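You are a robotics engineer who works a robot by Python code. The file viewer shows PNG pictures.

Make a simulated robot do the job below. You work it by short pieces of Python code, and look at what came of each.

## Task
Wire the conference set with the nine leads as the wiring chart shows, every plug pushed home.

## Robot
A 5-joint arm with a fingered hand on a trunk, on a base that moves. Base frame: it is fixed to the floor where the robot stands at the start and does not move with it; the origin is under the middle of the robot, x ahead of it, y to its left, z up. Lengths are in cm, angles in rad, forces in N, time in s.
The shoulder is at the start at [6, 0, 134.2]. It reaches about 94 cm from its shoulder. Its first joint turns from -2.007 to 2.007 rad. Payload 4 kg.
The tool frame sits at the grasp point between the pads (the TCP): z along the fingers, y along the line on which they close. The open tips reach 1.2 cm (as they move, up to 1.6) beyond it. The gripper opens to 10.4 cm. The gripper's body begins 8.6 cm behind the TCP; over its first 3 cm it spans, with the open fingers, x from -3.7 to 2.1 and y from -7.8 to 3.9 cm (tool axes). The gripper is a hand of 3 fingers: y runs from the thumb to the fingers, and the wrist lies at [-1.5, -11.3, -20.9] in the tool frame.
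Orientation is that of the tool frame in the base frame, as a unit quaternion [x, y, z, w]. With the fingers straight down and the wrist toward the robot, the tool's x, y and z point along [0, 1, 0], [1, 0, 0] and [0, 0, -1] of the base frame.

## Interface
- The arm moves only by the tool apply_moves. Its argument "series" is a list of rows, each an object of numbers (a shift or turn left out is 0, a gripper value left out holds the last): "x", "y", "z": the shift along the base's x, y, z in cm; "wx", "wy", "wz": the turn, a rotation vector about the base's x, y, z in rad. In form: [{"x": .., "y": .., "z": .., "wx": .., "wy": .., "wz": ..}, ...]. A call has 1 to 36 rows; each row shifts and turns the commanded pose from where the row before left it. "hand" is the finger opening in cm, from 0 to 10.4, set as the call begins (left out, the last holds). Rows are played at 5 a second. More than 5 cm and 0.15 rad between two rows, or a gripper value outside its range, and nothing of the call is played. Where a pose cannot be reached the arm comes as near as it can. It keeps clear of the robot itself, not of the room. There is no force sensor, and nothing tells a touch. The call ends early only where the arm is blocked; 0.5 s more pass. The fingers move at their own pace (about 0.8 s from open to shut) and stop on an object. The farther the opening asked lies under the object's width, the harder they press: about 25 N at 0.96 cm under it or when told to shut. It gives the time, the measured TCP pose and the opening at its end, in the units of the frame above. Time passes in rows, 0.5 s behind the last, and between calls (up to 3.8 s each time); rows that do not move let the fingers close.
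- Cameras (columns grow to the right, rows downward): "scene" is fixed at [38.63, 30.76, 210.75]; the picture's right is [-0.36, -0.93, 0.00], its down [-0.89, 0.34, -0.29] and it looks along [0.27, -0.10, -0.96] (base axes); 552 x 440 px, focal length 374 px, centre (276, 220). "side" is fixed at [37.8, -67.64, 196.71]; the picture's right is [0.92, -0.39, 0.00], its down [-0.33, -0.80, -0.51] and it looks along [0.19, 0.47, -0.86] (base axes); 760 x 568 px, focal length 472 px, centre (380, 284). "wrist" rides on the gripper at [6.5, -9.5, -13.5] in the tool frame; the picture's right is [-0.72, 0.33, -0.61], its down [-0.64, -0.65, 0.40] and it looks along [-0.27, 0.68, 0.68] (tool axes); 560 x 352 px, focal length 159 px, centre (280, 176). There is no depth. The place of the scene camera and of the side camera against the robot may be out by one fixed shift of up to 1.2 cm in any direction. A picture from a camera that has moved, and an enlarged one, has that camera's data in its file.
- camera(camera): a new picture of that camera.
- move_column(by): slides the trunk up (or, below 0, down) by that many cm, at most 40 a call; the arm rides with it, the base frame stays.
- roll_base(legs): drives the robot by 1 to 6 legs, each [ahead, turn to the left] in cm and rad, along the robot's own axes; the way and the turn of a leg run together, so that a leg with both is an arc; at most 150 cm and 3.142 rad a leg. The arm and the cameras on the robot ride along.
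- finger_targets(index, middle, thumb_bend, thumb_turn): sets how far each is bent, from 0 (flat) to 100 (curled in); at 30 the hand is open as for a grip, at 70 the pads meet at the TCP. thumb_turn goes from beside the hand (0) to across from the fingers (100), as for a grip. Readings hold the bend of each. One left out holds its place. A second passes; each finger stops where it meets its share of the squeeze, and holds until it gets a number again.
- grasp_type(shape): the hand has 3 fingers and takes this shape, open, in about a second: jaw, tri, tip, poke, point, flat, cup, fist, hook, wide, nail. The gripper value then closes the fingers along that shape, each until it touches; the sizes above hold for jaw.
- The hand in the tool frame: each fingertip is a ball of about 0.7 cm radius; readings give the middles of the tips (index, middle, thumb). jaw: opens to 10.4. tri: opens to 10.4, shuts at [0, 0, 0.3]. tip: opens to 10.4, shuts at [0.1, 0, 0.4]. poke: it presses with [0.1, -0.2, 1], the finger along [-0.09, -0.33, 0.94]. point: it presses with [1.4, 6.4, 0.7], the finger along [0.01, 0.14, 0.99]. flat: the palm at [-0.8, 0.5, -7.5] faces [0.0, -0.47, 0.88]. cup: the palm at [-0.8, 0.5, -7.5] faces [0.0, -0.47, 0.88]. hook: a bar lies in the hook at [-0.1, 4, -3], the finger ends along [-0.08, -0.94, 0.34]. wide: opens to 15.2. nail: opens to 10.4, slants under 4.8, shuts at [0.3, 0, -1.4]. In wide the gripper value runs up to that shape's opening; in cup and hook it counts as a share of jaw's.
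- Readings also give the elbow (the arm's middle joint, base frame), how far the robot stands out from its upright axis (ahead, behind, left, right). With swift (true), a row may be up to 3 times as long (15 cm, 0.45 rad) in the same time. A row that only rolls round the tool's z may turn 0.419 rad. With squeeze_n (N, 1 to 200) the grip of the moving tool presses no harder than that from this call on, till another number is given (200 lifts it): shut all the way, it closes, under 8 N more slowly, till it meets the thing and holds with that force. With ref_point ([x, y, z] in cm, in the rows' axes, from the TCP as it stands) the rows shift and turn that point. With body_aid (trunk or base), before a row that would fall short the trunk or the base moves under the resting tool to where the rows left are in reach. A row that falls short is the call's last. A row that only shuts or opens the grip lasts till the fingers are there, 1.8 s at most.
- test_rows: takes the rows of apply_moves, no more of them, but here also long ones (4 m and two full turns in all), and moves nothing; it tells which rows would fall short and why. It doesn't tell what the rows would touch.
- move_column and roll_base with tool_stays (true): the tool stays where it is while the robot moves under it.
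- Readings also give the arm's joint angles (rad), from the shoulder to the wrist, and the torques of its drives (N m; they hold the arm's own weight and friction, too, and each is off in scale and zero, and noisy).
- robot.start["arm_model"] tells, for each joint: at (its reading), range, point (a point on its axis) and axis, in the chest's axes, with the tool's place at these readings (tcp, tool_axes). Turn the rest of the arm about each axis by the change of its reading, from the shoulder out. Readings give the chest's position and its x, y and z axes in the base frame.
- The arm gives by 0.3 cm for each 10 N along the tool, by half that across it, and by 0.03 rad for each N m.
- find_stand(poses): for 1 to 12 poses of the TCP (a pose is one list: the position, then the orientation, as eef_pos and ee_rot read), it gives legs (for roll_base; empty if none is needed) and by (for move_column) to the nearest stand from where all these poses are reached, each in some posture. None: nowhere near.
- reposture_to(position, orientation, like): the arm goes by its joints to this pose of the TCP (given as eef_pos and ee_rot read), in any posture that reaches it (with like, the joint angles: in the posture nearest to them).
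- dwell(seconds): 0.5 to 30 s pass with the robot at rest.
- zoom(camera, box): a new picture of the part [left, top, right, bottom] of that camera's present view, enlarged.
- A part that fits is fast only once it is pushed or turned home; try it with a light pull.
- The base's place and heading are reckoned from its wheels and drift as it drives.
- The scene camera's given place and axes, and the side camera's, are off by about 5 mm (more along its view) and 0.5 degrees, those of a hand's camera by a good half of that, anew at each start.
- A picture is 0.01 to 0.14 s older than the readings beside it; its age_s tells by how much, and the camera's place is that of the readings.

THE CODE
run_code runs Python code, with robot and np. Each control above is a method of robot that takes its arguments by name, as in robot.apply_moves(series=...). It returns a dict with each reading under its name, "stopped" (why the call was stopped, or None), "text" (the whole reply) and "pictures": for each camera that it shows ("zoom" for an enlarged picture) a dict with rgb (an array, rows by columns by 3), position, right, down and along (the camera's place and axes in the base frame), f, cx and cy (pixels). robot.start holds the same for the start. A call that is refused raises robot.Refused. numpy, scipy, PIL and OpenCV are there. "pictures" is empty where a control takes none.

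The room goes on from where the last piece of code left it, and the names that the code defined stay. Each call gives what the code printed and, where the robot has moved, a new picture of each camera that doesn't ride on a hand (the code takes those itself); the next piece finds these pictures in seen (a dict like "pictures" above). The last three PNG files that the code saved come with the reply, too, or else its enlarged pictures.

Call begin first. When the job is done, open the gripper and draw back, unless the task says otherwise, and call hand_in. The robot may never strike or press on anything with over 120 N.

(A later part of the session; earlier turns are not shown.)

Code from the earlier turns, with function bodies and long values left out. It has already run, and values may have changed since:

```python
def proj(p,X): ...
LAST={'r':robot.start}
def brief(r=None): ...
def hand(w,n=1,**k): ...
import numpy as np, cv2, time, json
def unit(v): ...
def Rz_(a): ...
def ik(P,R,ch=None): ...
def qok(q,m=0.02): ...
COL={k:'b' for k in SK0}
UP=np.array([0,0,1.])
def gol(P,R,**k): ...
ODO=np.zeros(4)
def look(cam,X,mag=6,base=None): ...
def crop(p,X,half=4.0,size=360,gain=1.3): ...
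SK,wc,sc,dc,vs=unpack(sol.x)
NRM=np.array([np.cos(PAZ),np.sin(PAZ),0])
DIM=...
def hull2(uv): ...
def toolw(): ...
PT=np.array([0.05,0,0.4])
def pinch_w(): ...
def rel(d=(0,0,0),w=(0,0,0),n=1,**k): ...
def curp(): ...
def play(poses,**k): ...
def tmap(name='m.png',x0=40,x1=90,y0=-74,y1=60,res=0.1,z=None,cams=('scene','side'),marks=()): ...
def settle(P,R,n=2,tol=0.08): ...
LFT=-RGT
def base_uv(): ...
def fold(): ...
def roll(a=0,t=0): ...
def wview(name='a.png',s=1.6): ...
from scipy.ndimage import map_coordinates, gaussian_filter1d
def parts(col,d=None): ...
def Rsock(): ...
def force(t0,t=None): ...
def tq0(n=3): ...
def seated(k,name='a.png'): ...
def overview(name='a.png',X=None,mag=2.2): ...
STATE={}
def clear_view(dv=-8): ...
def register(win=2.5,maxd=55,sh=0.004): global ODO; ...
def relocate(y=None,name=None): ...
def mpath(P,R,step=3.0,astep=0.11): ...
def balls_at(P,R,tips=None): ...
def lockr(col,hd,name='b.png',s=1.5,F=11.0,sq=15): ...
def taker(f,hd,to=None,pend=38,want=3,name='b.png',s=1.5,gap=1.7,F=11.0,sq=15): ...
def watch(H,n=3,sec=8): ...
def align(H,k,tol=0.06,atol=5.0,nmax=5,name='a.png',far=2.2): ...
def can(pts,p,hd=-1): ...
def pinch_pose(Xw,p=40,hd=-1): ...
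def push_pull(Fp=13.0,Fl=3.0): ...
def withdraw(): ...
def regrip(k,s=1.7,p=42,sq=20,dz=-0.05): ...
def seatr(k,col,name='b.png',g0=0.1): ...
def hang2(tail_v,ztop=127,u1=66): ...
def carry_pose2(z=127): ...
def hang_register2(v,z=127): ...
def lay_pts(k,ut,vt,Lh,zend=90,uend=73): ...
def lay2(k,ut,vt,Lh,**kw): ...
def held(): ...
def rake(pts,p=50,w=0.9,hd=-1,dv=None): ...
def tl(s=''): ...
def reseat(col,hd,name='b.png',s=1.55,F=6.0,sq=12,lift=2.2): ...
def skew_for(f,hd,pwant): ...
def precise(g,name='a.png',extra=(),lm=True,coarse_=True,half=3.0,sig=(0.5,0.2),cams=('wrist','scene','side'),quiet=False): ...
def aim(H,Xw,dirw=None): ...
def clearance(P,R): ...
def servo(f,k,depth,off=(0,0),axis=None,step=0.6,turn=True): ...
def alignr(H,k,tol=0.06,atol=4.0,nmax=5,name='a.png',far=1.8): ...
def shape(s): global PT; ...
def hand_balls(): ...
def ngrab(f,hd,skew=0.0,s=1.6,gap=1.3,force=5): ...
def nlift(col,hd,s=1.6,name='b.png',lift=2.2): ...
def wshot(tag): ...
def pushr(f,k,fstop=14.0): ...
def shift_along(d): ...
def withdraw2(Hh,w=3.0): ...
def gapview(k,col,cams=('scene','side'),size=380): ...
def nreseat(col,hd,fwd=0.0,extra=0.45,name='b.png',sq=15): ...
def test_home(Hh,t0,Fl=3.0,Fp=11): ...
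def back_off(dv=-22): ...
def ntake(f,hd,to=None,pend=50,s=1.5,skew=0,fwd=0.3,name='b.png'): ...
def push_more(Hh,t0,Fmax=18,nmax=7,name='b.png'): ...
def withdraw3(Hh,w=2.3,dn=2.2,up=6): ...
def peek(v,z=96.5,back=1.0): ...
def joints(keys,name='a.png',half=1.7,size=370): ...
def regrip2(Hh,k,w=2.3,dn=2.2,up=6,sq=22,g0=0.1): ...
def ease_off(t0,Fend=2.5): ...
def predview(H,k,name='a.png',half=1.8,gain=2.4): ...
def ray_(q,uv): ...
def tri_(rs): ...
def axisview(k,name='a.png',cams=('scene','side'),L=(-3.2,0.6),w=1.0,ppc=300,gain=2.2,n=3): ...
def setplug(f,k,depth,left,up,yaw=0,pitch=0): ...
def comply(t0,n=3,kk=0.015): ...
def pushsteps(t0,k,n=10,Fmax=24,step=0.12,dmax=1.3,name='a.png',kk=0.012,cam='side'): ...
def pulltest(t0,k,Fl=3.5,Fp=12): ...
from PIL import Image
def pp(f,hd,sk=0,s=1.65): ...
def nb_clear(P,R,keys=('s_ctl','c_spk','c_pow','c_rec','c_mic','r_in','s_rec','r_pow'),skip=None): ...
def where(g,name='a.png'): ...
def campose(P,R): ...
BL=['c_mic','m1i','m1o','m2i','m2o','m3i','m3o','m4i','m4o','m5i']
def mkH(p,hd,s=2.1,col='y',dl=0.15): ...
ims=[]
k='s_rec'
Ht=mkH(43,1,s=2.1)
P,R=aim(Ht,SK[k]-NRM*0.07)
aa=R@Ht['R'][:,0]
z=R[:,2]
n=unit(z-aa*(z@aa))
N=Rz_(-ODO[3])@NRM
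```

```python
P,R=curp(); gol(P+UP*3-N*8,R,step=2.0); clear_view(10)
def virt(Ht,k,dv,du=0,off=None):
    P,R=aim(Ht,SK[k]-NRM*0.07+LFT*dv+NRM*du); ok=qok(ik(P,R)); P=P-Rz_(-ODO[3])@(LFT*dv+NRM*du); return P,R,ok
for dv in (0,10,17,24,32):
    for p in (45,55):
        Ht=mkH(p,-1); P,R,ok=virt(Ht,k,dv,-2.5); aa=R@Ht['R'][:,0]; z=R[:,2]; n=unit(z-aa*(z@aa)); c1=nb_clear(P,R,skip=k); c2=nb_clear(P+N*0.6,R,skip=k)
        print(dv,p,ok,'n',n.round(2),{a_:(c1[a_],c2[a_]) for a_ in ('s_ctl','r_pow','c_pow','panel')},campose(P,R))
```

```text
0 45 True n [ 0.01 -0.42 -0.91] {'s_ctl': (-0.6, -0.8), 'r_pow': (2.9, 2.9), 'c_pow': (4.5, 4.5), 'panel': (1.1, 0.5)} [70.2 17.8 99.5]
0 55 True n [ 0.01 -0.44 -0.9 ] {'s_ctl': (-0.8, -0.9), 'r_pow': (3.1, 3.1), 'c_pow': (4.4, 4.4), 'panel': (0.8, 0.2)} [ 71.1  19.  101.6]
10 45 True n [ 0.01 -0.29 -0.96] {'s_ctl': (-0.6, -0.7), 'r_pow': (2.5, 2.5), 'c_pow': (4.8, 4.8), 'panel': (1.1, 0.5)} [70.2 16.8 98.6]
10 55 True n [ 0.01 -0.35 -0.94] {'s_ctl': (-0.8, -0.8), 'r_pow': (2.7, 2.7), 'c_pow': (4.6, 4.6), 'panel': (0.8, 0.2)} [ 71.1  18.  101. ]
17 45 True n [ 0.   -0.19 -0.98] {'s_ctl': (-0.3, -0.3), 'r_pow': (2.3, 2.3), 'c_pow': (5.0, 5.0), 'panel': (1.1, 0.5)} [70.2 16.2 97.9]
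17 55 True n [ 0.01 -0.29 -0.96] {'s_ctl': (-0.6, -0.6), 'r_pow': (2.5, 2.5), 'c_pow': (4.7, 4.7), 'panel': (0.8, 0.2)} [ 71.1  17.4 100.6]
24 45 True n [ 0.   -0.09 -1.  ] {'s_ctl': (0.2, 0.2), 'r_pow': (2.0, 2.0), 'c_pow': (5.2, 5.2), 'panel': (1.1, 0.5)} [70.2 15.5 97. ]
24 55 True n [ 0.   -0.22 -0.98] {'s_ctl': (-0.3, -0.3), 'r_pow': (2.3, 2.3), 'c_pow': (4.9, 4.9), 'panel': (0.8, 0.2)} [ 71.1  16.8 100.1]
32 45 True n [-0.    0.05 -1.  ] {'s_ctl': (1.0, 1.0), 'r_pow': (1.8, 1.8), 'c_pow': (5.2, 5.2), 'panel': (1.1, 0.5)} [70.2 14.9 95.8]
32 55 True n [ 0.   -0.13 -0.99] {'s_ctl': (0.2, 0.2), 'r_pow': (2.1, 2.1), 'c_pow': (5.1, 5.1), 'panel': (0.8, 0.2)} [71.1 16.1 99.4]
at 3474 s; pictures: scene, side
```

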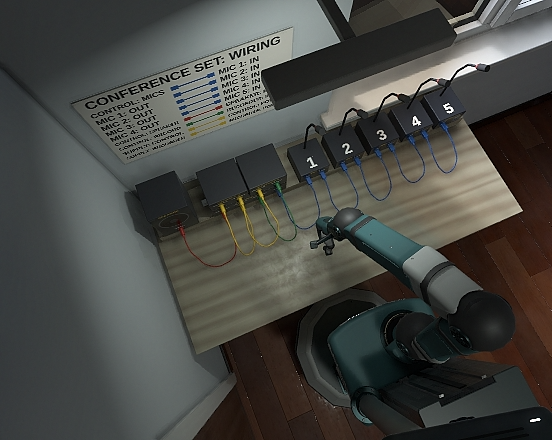

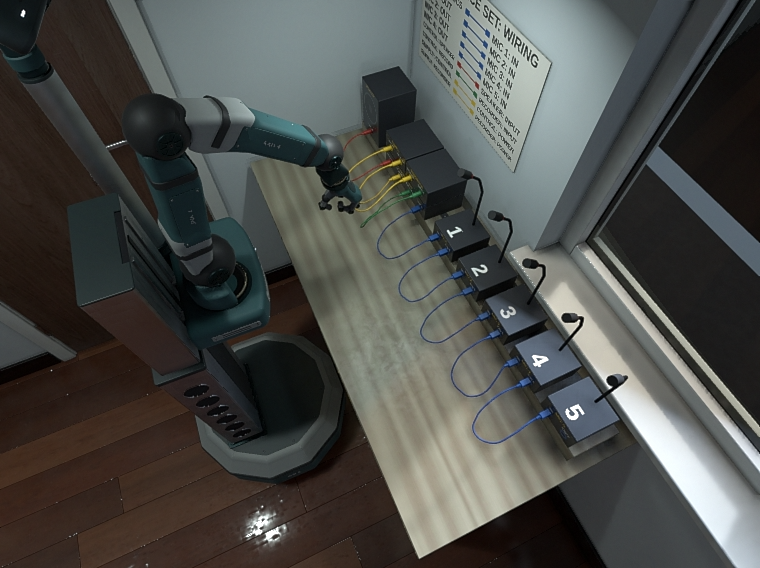

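```python
shape('tip'); hand(1.26,squeeze_n=200); rel(n=2); tl('1.26'); tc=np.array(LAST['r']['fingertips'],float); hand(2.1); rel(n=2); tl('2.1'); print(PT,LAST['r']['fingertips'])
def mkH2(p,hd,s=2.1,col='y',dl=0.0,t=None):
    p=np.radians(p); a=np.array([hd*np.sin(p),0,np.cos(p)]); n_=np.array([-hd*np.cos(p),0,np.sin(p)])
    y=np.array([0,1.0,0])*hd; return dict(X=t+a*s+n_*dl,R=np.c_[a,y,np.cross(a,y)],col=col,d=DIM[col])
tt=(tc[0]+tc[2])/2; print(tt)
for hd in (-1,1):
    for p in (45,55,65):
        Ht=mkH2(p,hd,t=tt); P,R,ok=virt(Ht,k,0,0); aa=R@Ht['R'][:,0]; z=R[:,2]; n=unit(z-aa*(z@aa)); c1=nb_clear(P,R,skip=k); c2=nb_clear(P+N*0.6,R,skip=k); c3=nb_clear(P-n*2.2,R,skip=k)
        B=balls_at(P,R); cords={kk_:round(float(min(np.linalg.norm(c-(SK[kk_]-NRM*(3.5+t_)-UP*(0.1*t_+0.06*t_**2)))-r-0.2 for c,r in B for t_ in np.linspace(0,9,19))),1) for kk_ in ('s_ctl','s_rec','r_pow')}
        print(hd,p,ok,'n',n.round(2),{a_:(c1[a_],c2[a_],c3[a_]) for a_ in ('s_ctl','r_pow','c_pow','panel')},'cords',cords)
```

```text
1.26 index [0.12 1.31 0.4 ] thumb [ 0.   -1.39  0.23] gap 2.71 [65.0, 93.0, 65.0, 100.0]
2.1 index [0.   1.68 0.39] thumb [-0.05 -1.7   0.31] gap 3.38 [61.0, 93.0, 62.0, 100.0]
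[0.05 0.   0.4 ] [[0.0, 1.68, 0.39], [-0.76, -0.33, -4.78], [-0.05, -1.7, 0.31]]
[ 0.06  -0.04   0.315]
-1 45 True n [ 0.01 -0.42 -0.91] {'s_ctl': (1.0, 0.8, 1.4), 'r_pow': (4.1, 4.1, 5.6), 'c_pow': (4.4, 4.4, 6.6), 'panel': (1.3, 0.7, 1.3)} cords {'s_ctl': 1.2, 's_rec': 1.1, 'r_pow': 4.6}
-1 55 True n [ 0.01 -0.45 -0.9 ] {'s_ctl': (0.7, 0.6, 1.4), 'r_pow': (4.1, 4.1, 5.6), 'c_pow': (4.3, 4.3, 6.5), 'panel': (1.3, 0.7, 1.3)} cords {'s_ctl': 1.1, 's_rec': 1.1, 'r_pow': 4.7}
-1 65 True n [ 0.01 -0.48 -0.88] {'s_ctl': (0.5, 0.5, 1.3), 'r_pow': (4.2, 4.2, 5.7), 'c_pow': (4.2, 4.2, 6.4), 'panel': (1.3, 0.7, 1.3)} cords {'s_ctl': 0.9, 's_rec': 1.2, 'r_pow': 4.8}
1 45 True n [-0.02  0.91 -0.42] {'s_ctl': (4.6, 4.6, 6.7), 'r_pow': (1.9, 1.5, 0.6), 'c_pow': (3.0, 3.0, 4.8), 'panel': (1.4, 0.8, 1.4)} cords {'s_ctl': 5.1, 's_rec': 0.9, 'r_pow': -0.7}
1 55 True n [-0.01  0.83 -0.56] {'s_ctl': (4.3, 4.3, 6.4), 'r_pow': (0.6, 0.0, -0.6), 'c_pow': (3.5, 3.5, 5.2), 'panel': (1.4, 0.8, 1.4)} cords {'s_ctl': 4.9, 's_rec': 1.0, 'r_pow': -0.5}
1 65 True n [-0.01  0.75 -0.66] {'s_ctl': (4.1, 4.1, 6.1), 'r_pow': (-0.3, -0.6, -0.6), 'c_pow': (3.7, 3.7, 5.6), 'panel': (1.5, 0.9, 1.5)} cords {'s_ctl': 4.7, 's_rec': 1.0, 'r_pow': -0.1}
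at 3479 s; pictures: scene, side
```

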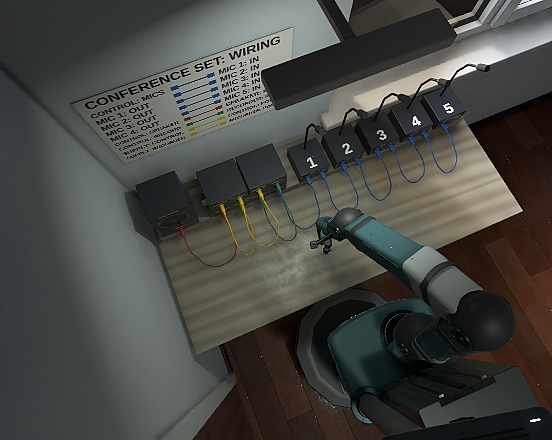

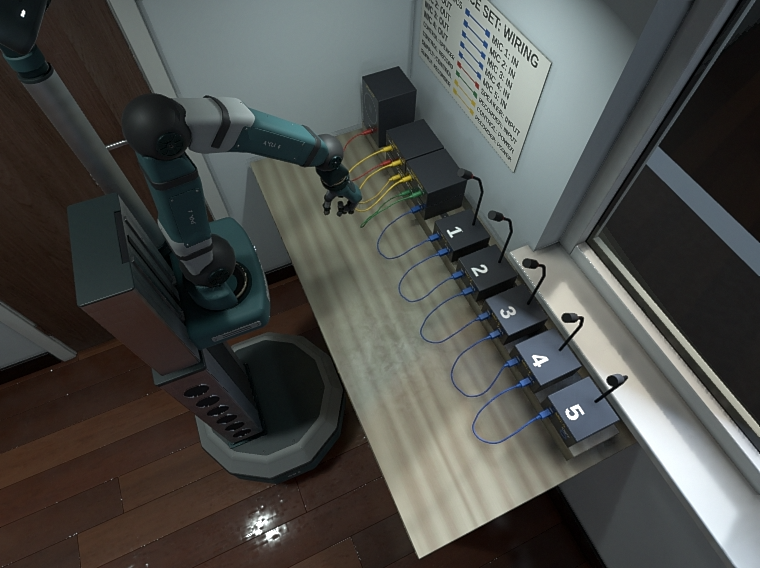

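```python
Ht=mkH2(45,-1,s=3.25,t=tt); P,R=aim(Ht,SK[k]-NRM*0.07); aa=R@Ht['R'][:,0]; z=R[:,2]; n=unit(z-aa*(z@aa))
print(nb_clear(P,R,skip=k))
play(mpath(P-n*2.5-N*5+UP*8,R)); gol(P-n*2.5+UP*3,R,step=1.5); rel(n=1); register(win=2)
P,R=aim(Ht,SK[k]-NRM*0.07); gol(P-n*1.8,R,step=0.8); rel(n=2)
def fingers_view(k,name='a.png',s=3.0):
    Xp=SK[k]-NRM*2.2; ims=[]; P_,R_=toolw(); tips=[P_+R_@np.array(t_) for t_ in LAST['r']['fingertips']]
    for c in ('wrist','scene','side'):
        q=crop(look(c,Xp,6),Xp,3.4,600,1.8); im=q['rgb'].copy()
        for T in (tips[0],tips[2]):
            u_=proj(q,T); cv2.circle(im,(int(u_[0]),int(u_[1])),int(0.7*q['f']/np.linalg.norm(T-q['position'])),(0,255,255),1,cv2.LINE_AA)
        for pt in parts(COL[k],DIM[COL[k]])[:2]:
            Hh_=hull2(proj(q,SK[k]-NRM*0.07+pt@Rsock().T))-0.5; cv2.polylines(im,[np.round(Hh_*16).astype(np.int32)],True,(255,0,255),1,cv2.LINE_AA,4)
        ims.append(im)
    Image.fromarray(np.hstack(ims)).save(name); d=(tips[0]+tips[2])/2-SK[k]; print('pinch',round(d@NRM,2),round(d@LFT,2),round(d[2],2))
fingers_view(k); overview('b.png',X=SK[k]-NRM*4,mag=6)
```

```text
{'s_ctl': 1.3, 'c_spk': 5.7, 'c_pow': 4.4, 'c_rec': 7.5, 'c_mic': 12.9, 'r_in': 10.5, 'r_pow': 4.1, 'panel': 2.4}
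register 8/8 shift [-0.11 -0.01  0.07] rot [ 0.001 -0.     0.   ]
pinch -3.29 0.63 1.66
at 3488 s; pictures: scene, side, a.png, b.png
```

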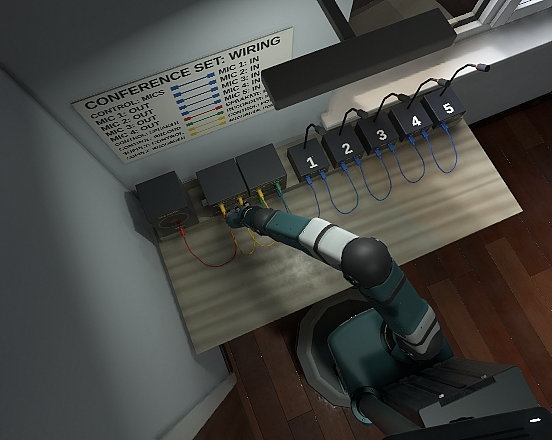

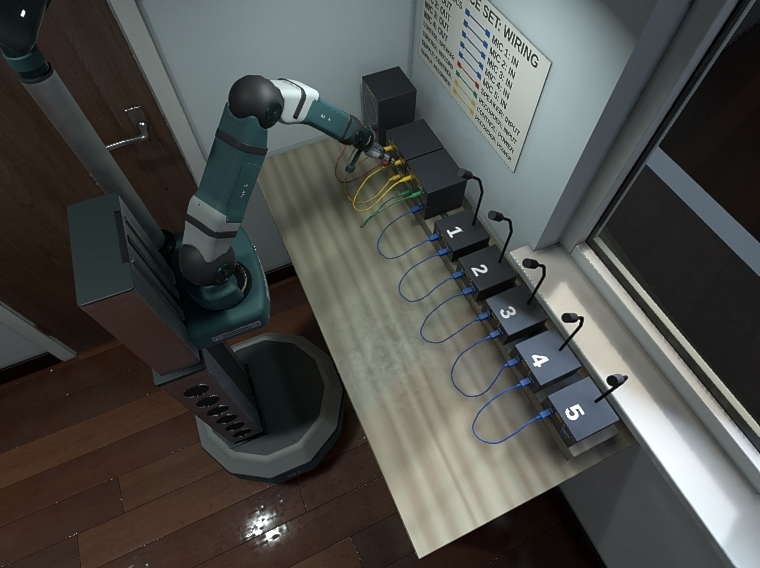

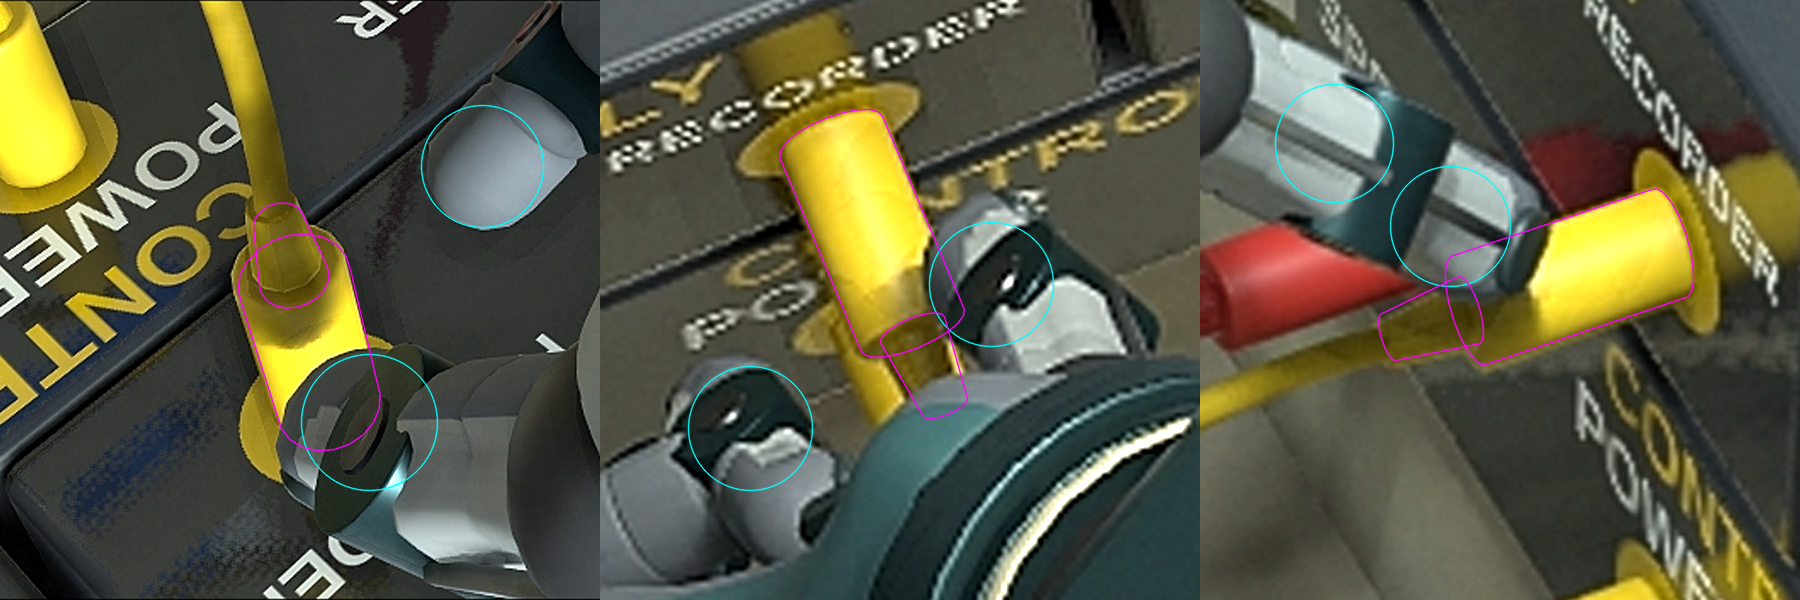

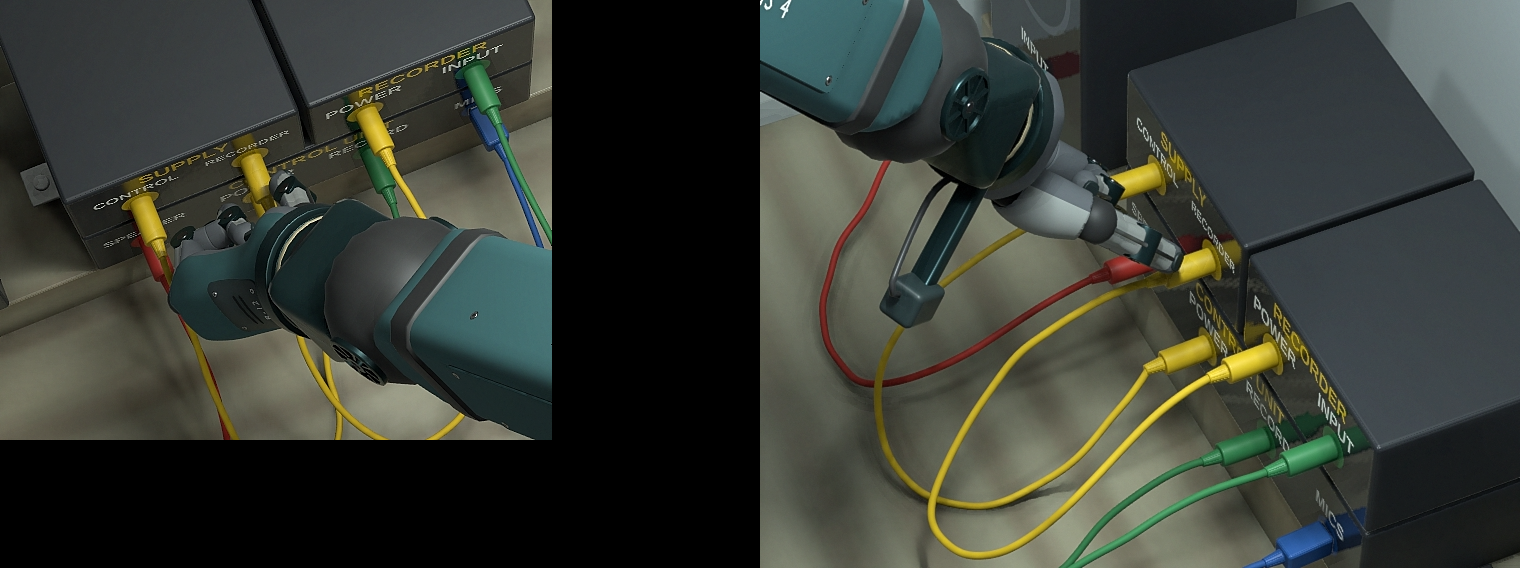

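```python
STATE.update(Hh=Ht,X=SK[k]-NRM*0.27-UP*0.08,a=NRM.copy(),k=k)
P,R=aim(Ht,STATE['X']); gol(P,R,step=0.5); settle(P,R,1); shift_along(0); t0=tq0()
fingers_view(k,'a.png')
hand(0,squeeze_n=3); rel(n=3); tl('shut'); print(force(t0)); fingers_view(k,'b.png')
```

```text
pinch -3.33 0.17 -0.1
shut index [0.08 0.68 0.48] thumb [ 0.11 -1.05  0.38] gap 1.73 [67.0, 96.0, 69.0, 100.0]
[ 1.322 -0.09  -0.271]
pinch -3.4 -0.04 -0.13
at 3493 s; pictures: scene, side, a.png, b.png
```

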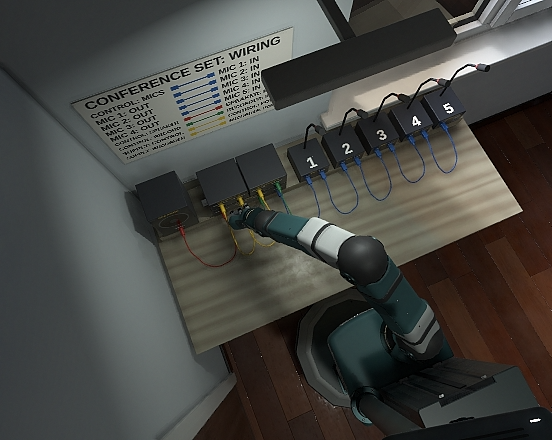

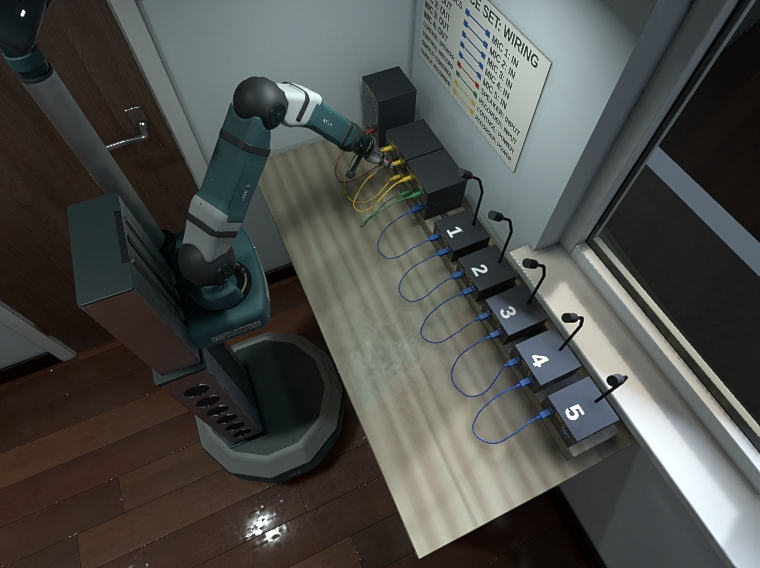

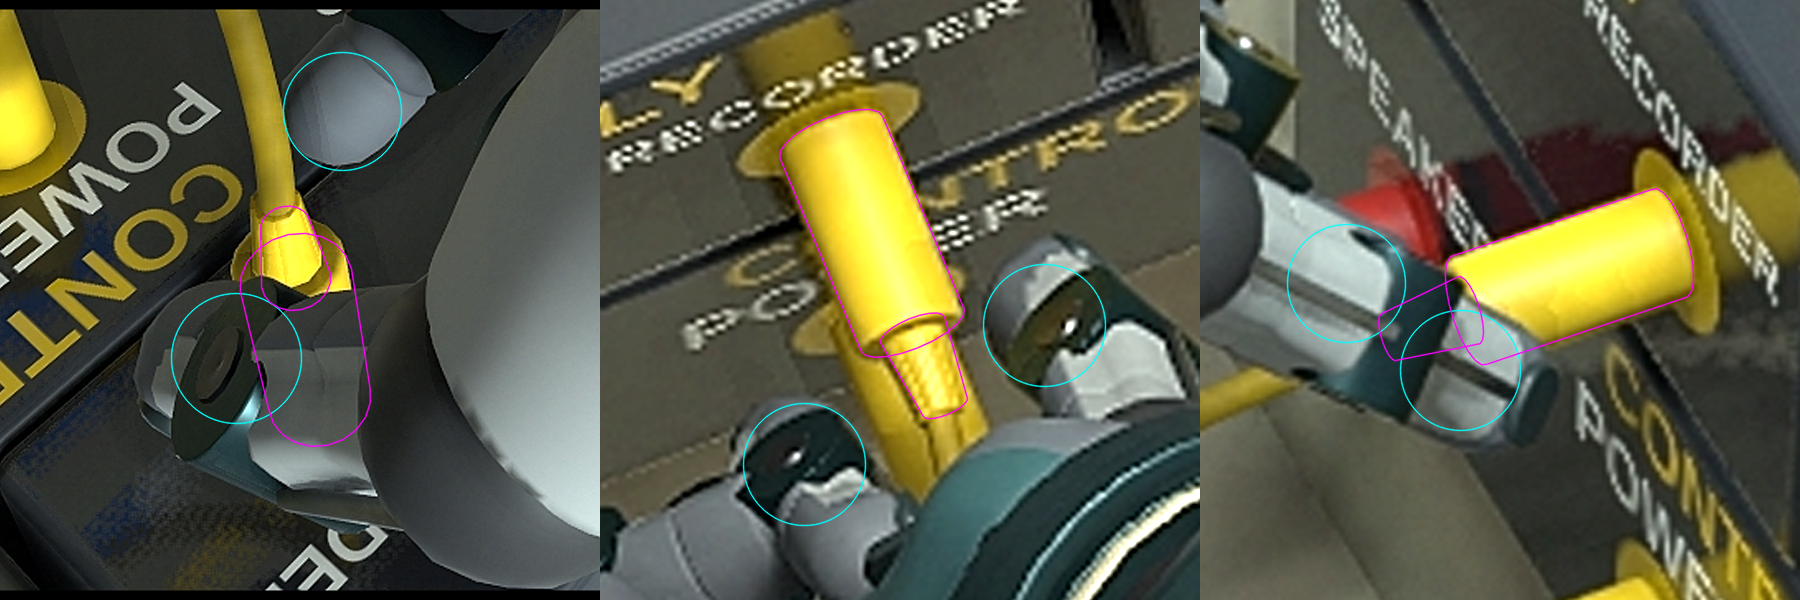

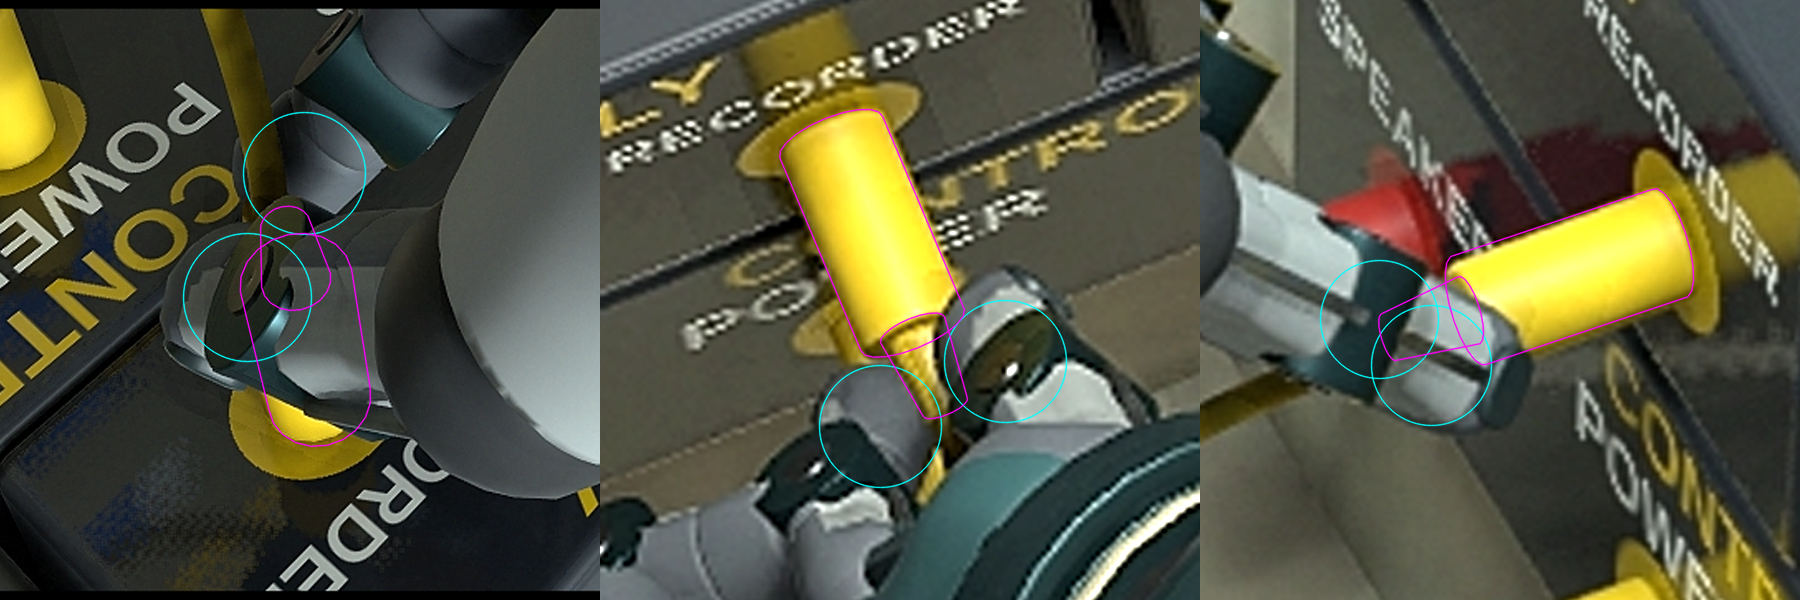

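```python
def frontpos(k,col,cam='side',n=2):
    """place of the body's front rim along the axis, from the fall of brightness toward the ring"""
    out=[]
    for _ in range(n):
        p=look(cam,SK[k]-NRM*0.8,6); vd=unit(SK[k]-p['position']); e=unit(np.cross(vd,NRM)); us=np.arange(-0.7,0.7,0.01); es=np.linspace(-0.3,0.3,25)
        up=unit(-vd+NRM*(vd@NRM)); Pp=SK[k]+us[None,:,None]*NRM+es[:,None,None]*e+np.sqrt(0.6**2-es**2)[:,None,None]*up
        px=proj(p,Pp.reshape(-1,3))-0.5; img=np.asarray(p['rgb']).astype(float)[...,1]
        pr=map_coordinates(img,[px[:,1],px[:,0]],order=1).reshape(len(es),len(us)).mean(0); dpr=-gaussian_filter1d(pr,3,order=1); i=np.argmax(dpr[10:-25])+10
        w=dpr[i-6:i+7].clip(0); out.append((us[i-6:i+7]*w).sum()/w.sum())
    return round(float(np.mean(out)),3)
print('before',frontpos(k,'y'),frontpos(k,'y','scene'),'r_pow',frontpos('r_pow','y'),frontpos('r_pow','y','scene'))
hand(0,squeeze_n=9); rel(n=1); p0=pinch_w()
for i in range(12):
    shift_along(0.09); F=force(t0); print('%.2f F(%.0f %.0f %.0f)'%((pinch_w()-p0)@NRM,*F),frontpos(k,'y',n=1),frontpos(k,'y','scene',n=1))
    if F[0]>12.5 or np.linalg.norm(F[1:])>8: break
tl(); fingers_view(k,'a.png')
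```

```text
before -0.07 -0.082 r_pow -0.013 -0.031
-0.07 F(-0 -1 1) -0.051 -0.071
0.04 F(3 -1 1) -0.033 -0.062
0.09 F(6 -1 2) -0.031 -0.06
0.19 F(10 -2 -0) -0.021 -0.06
0.18 F(14 -1 -0) -0.021 -0.06
 index [0.  0.6 0.4] thumb [ 0.09 -0.94  0.31] gap 1.55 [68.0, 100.0, 68.0, 100.0]
pinch -3.23 -0.13 -0.17
at 3497 s; pictures: scene, side, a.png
```

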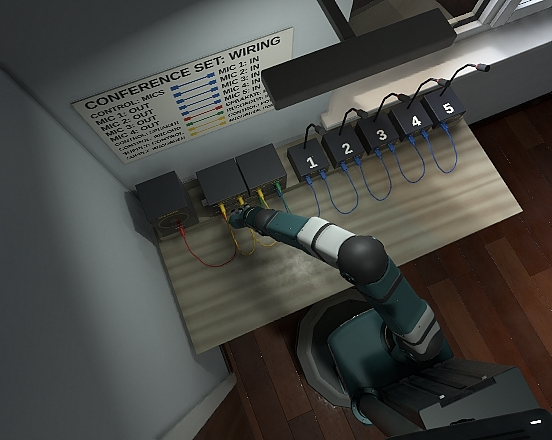

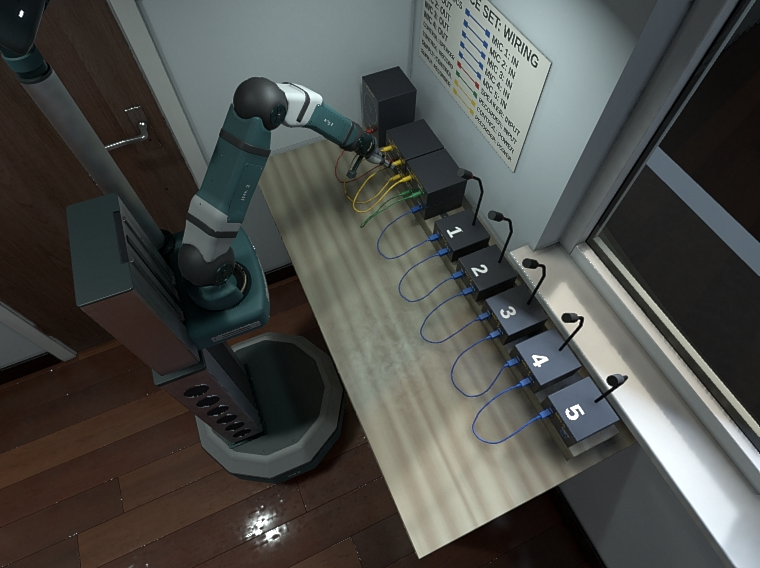

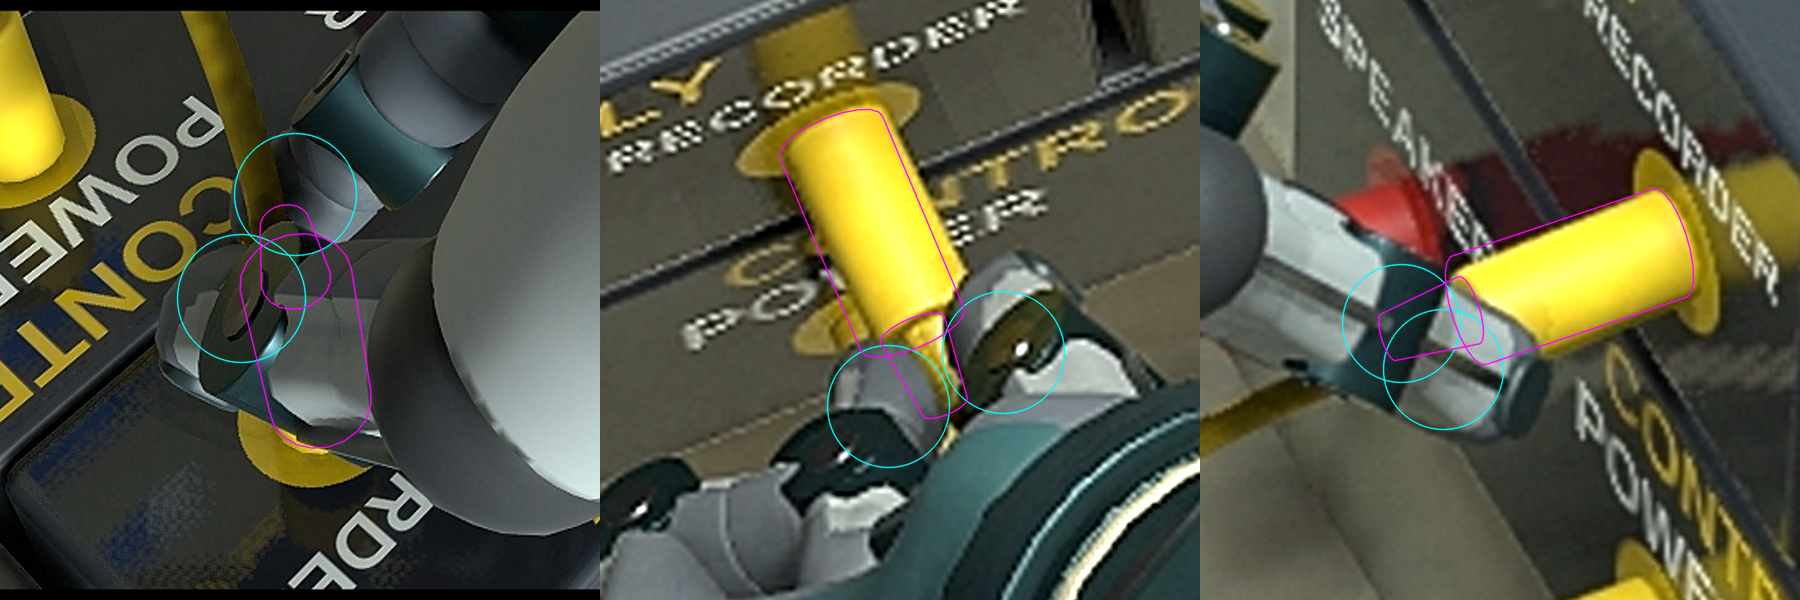

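```python
STATE['X']=STATE['X']+LFT*0.07+UP*0.07; shift_along(-0.03); print(force(t0),frontpos(k,'y',n=1),frontpos(k,'y','scene',n=1))
hand(2.1,squeeze_n=3); rel(n=3); tl('open'); print('released',frontpos(k,'y'),frontpos(k,'y','scene'))
P,R=curp(); gol(P-n*2.5,R,step=0.7); P,R=curp(); gol(P+UP*6-N*2,R,step=1.2); back_off(-25)
for kk_ in ('s_ctl','s_rec','r_pow','c_pow','r_in','c_rec','c_spk','spk_in'): print(kk_,frontpos(kk_,COL[kk_]),frontpos(kk_,COL[kk_],'scene'))
ims=[]
for kk_ in ('s_ctl','s_rec','r_pow','c_pow','r_in','c_rec'): ims.append(np.vstack(gapview(kk_,COL[kk_],size=320)))
Image.fromarray(np.hstack(ims)).save('a.png')
```

```text
[14.397 -1.632  1.839] -0.001 -0.011
open index [0.01 1.88 0.38] thumb [-0.05 -1.94  0.27] gap 3.82 [61.0, 93.0, 61.0, 100.0]
released -0.002 -0.002
s_ctl 0.178 0.166
s_rec 0.183 0.169
r_pow 0.18 0.161
c_pow -0.044 -0.491
r_in -0.071 0.407
c_rec -0.089 0.325
c_spk -0.027 -0.496
spk_in -0.05 -0.05
s_ctl gap [(0.03, 0.53), (0.03, 0.81)]
s_rec gap [(0.17, 0.22), (0.05, 0.65)]
r_pow gap [(0.03, 0.32), (0.07, 0.6)]
c_pow gap [(0.09, 0.66), (0.08, 0.55)]
r_in gap [(0.07, 0.53), (0.13, 0.68)]
c_rec gap [(0.12, 0.81), (0.12, 0.8)]
at 3511 s; pictures: scene, side, a.png
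```

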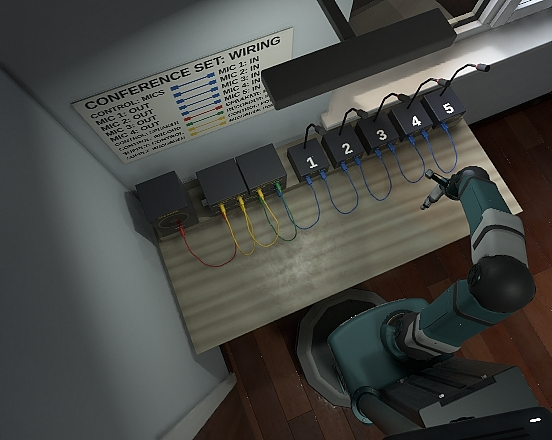

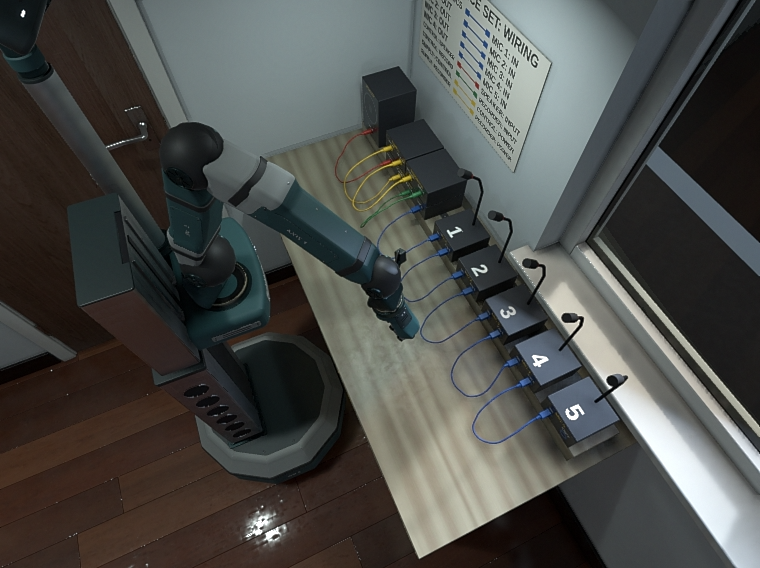

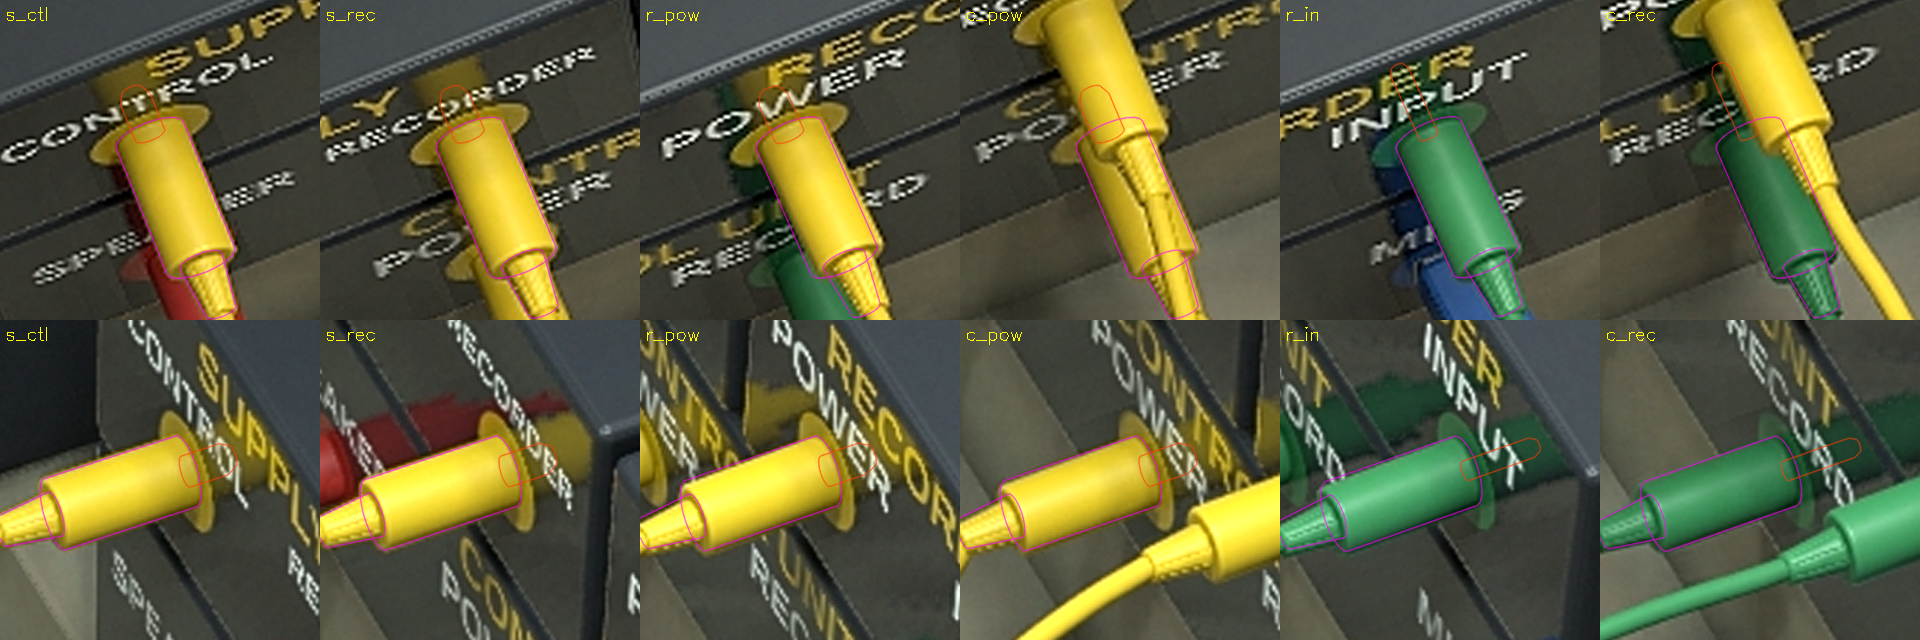

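```python
shape('jaw'); clear_view(0); roll(-14); hand(10.4,squeeze_n=200); rel(n=2)
relocate(0); wview('c.png',1.6)
ch=robot.zoom(camera='scene',box=[60,15,310,175])['pictures']['zoom']['rgb']
Image.fromarray(np.asarray(ch).astype(np.uint8)).resize((1104,int(1104*ch.shape[0]/ch.shape[1])),Image.LANCZOS).save('a.png')
fold(); tmap('m.png',60,96,-68,56,0.065,z=84,cams=('scene',)); print(base_uv()); brief()
```

```text
1 0.99 [ 0.  -0.1]; 2 0.99 [ 0.  -0.1]; 3 0.94 [ 0.  -0.1]; 4 0.99 [0. 0.]; coarse 0.0
register 12/12 shift [-0.02  0.01 -0.05] rot [0.001 0.    0.002]
(array([ 5.13 , -2.663]), np.float64(-0.026580993383002127)) [11.128 -2.822]
(array([ 5.15 , -2.663]), np.float64(-0.026580993383002127))
t 3522.5 pos [45.2, -0.82, 92.98] w 10.31 bend [32.0, 30.0, 33.0, 97.0] tips [[0.65, 5.61, 0.44], [-1.07, 5.99, 0.41], [-0.01, -5.98, 0.23]] stop None
at 3522 s; pictures: scene, side, c.png, a.png, m.png
```

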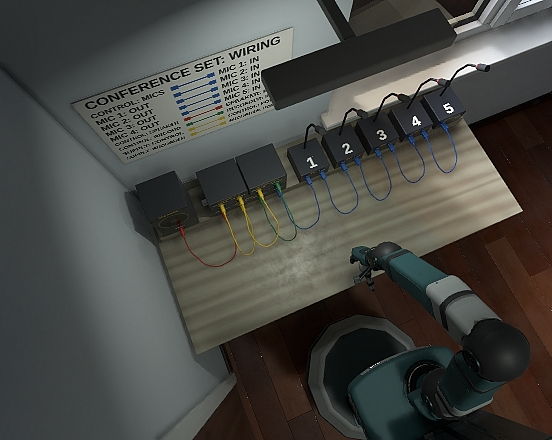

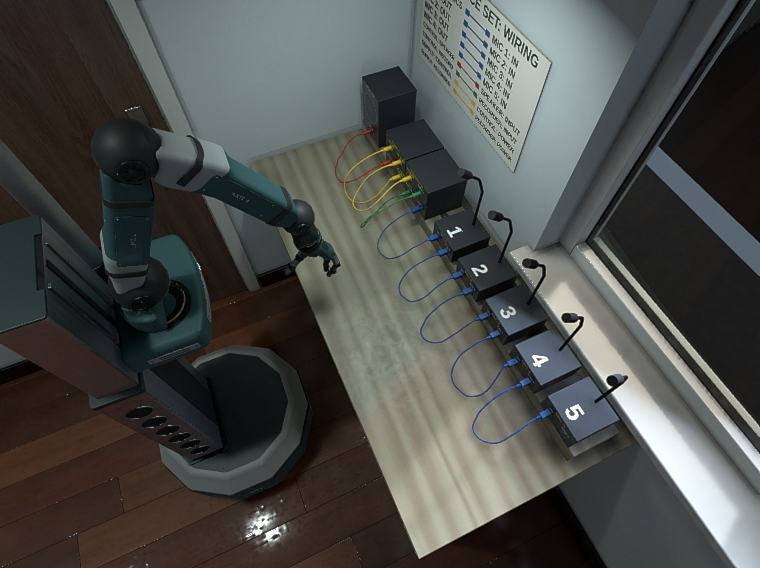

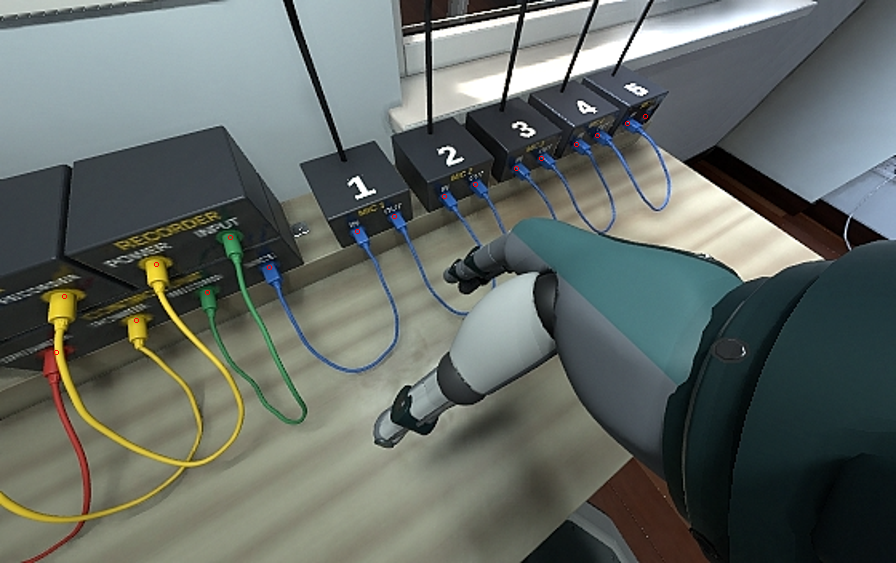

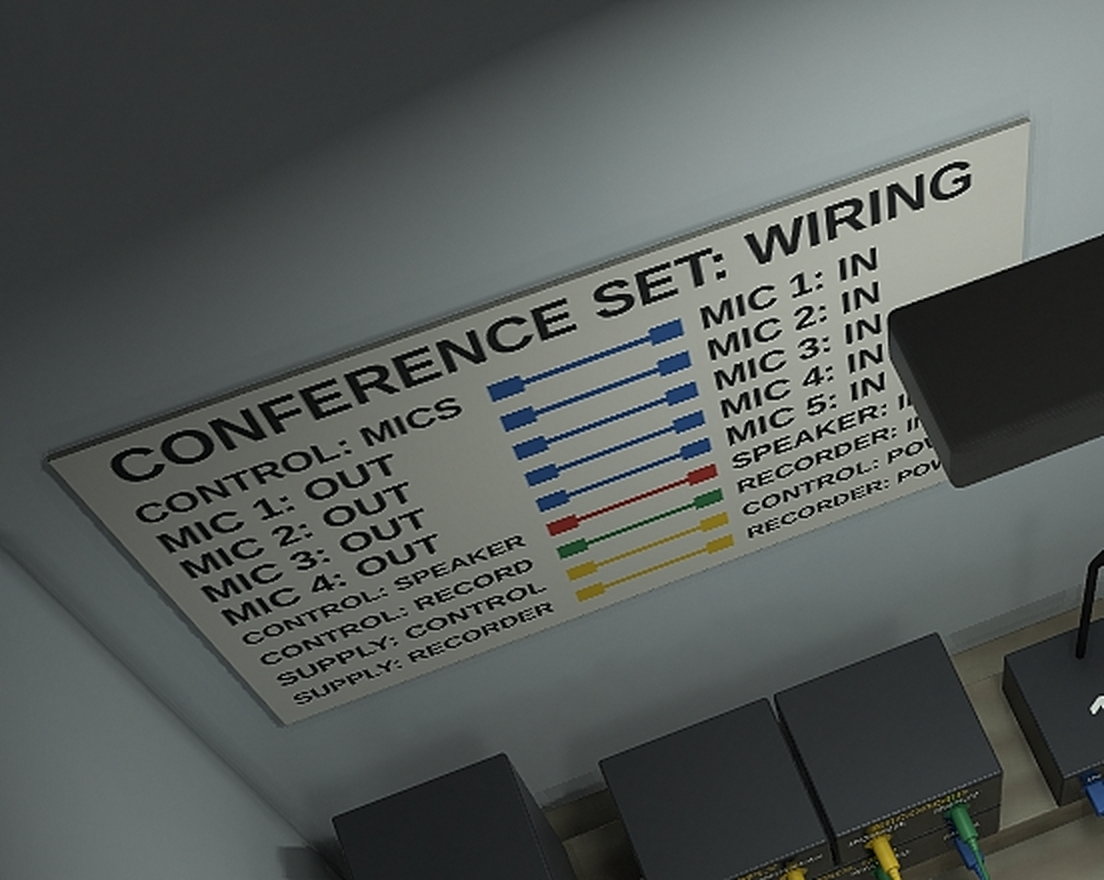

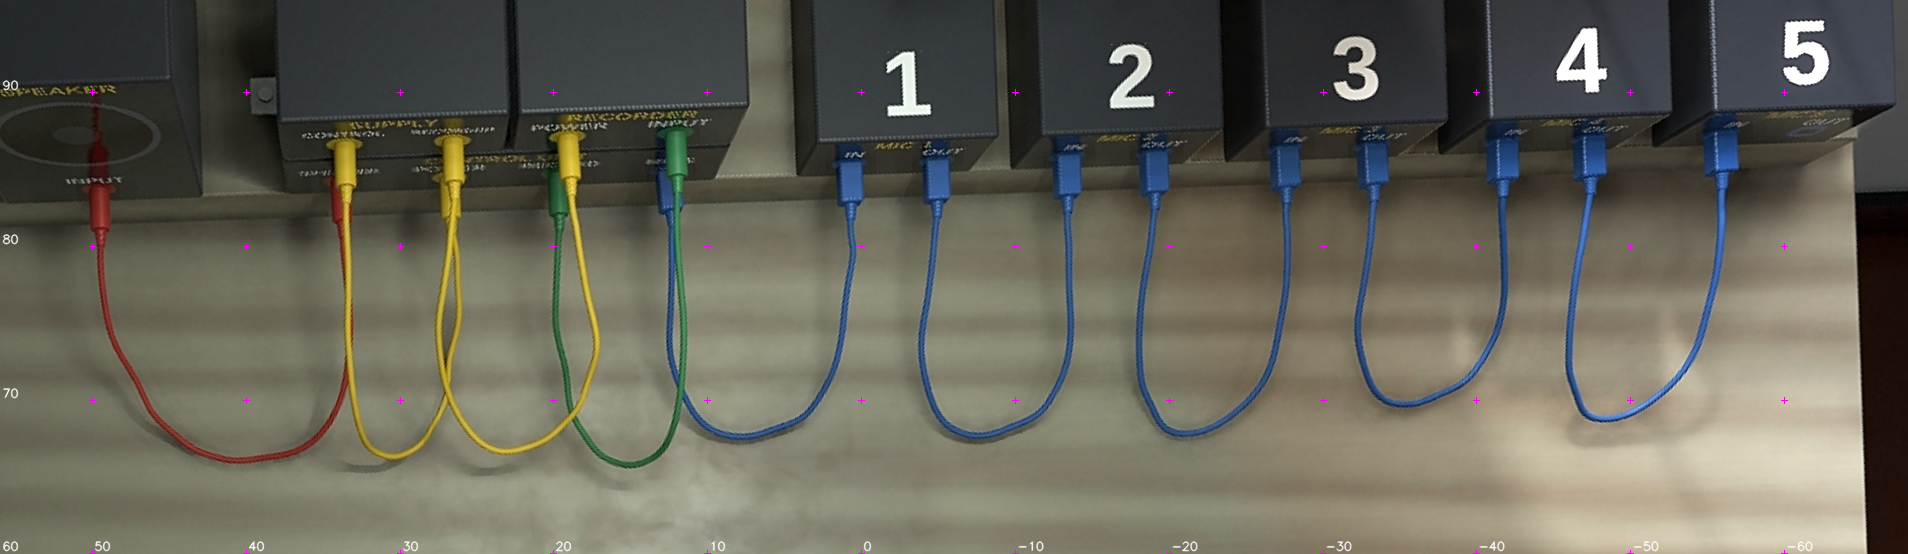

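```python
robot.dwell(seconds=20); rel(n=1)
ims=[]
for kk_ in ('spk_in','c_spk','s_ctl','s_rec','r_pow','c_pow','r_in','c_rec'): ims.append(gapview(kk_,COL[kk_],cams=('side',),size=380)[0])
Image.fromarray(np.vstack([np.hstack(ims[:4]),np.hstack(ims[4:])])).save('a.png')
import io,contextlib
out={}
for kk_ in BL:
    with contextlib.redirect_stdout(io.StringIO()): f_=seated(kk_,name=None)
    out[kk_]=round(float(-(f_['X']-SK[kk_])@NRM),2)
print(out); brief()
```

```text
spk_in gap [(0.01, 0.75)]
c_spk gap [(-0.01, 0.63)]
s_ctl gap [(0.03, 0.8)]
s_rec gap [(0.04, 0.66)]
r_pow gap [(0.07, 0.58)]
c_pow gap [(0.08, 0.54)]
r_in gap [(0.14, 0.67)]
c_rec gap [(0.12, 0.8)]
{'c_mic': 0.03, 'm1i': 0.05, 'm1o': 0.07, 'm2i': 0.06, 'm2o': 0.06, 'm3i': 0.05, 'm3o': 0.07, 'm4i': 0.05, 'm4o': 0.05, 'm5i': 0.04}
t 3542.7 pos [45.22, -0.83, 92.98] w 10.31 bend [32.0, 30.0, 33.0, 97.0] tips [[0.65, 5.61, 0.44], [-1.07, 5.99, 0.41], [-0.01, -5.98, 0.23]] stop None
at 3543 s; pictures: scene, side, a.png
```

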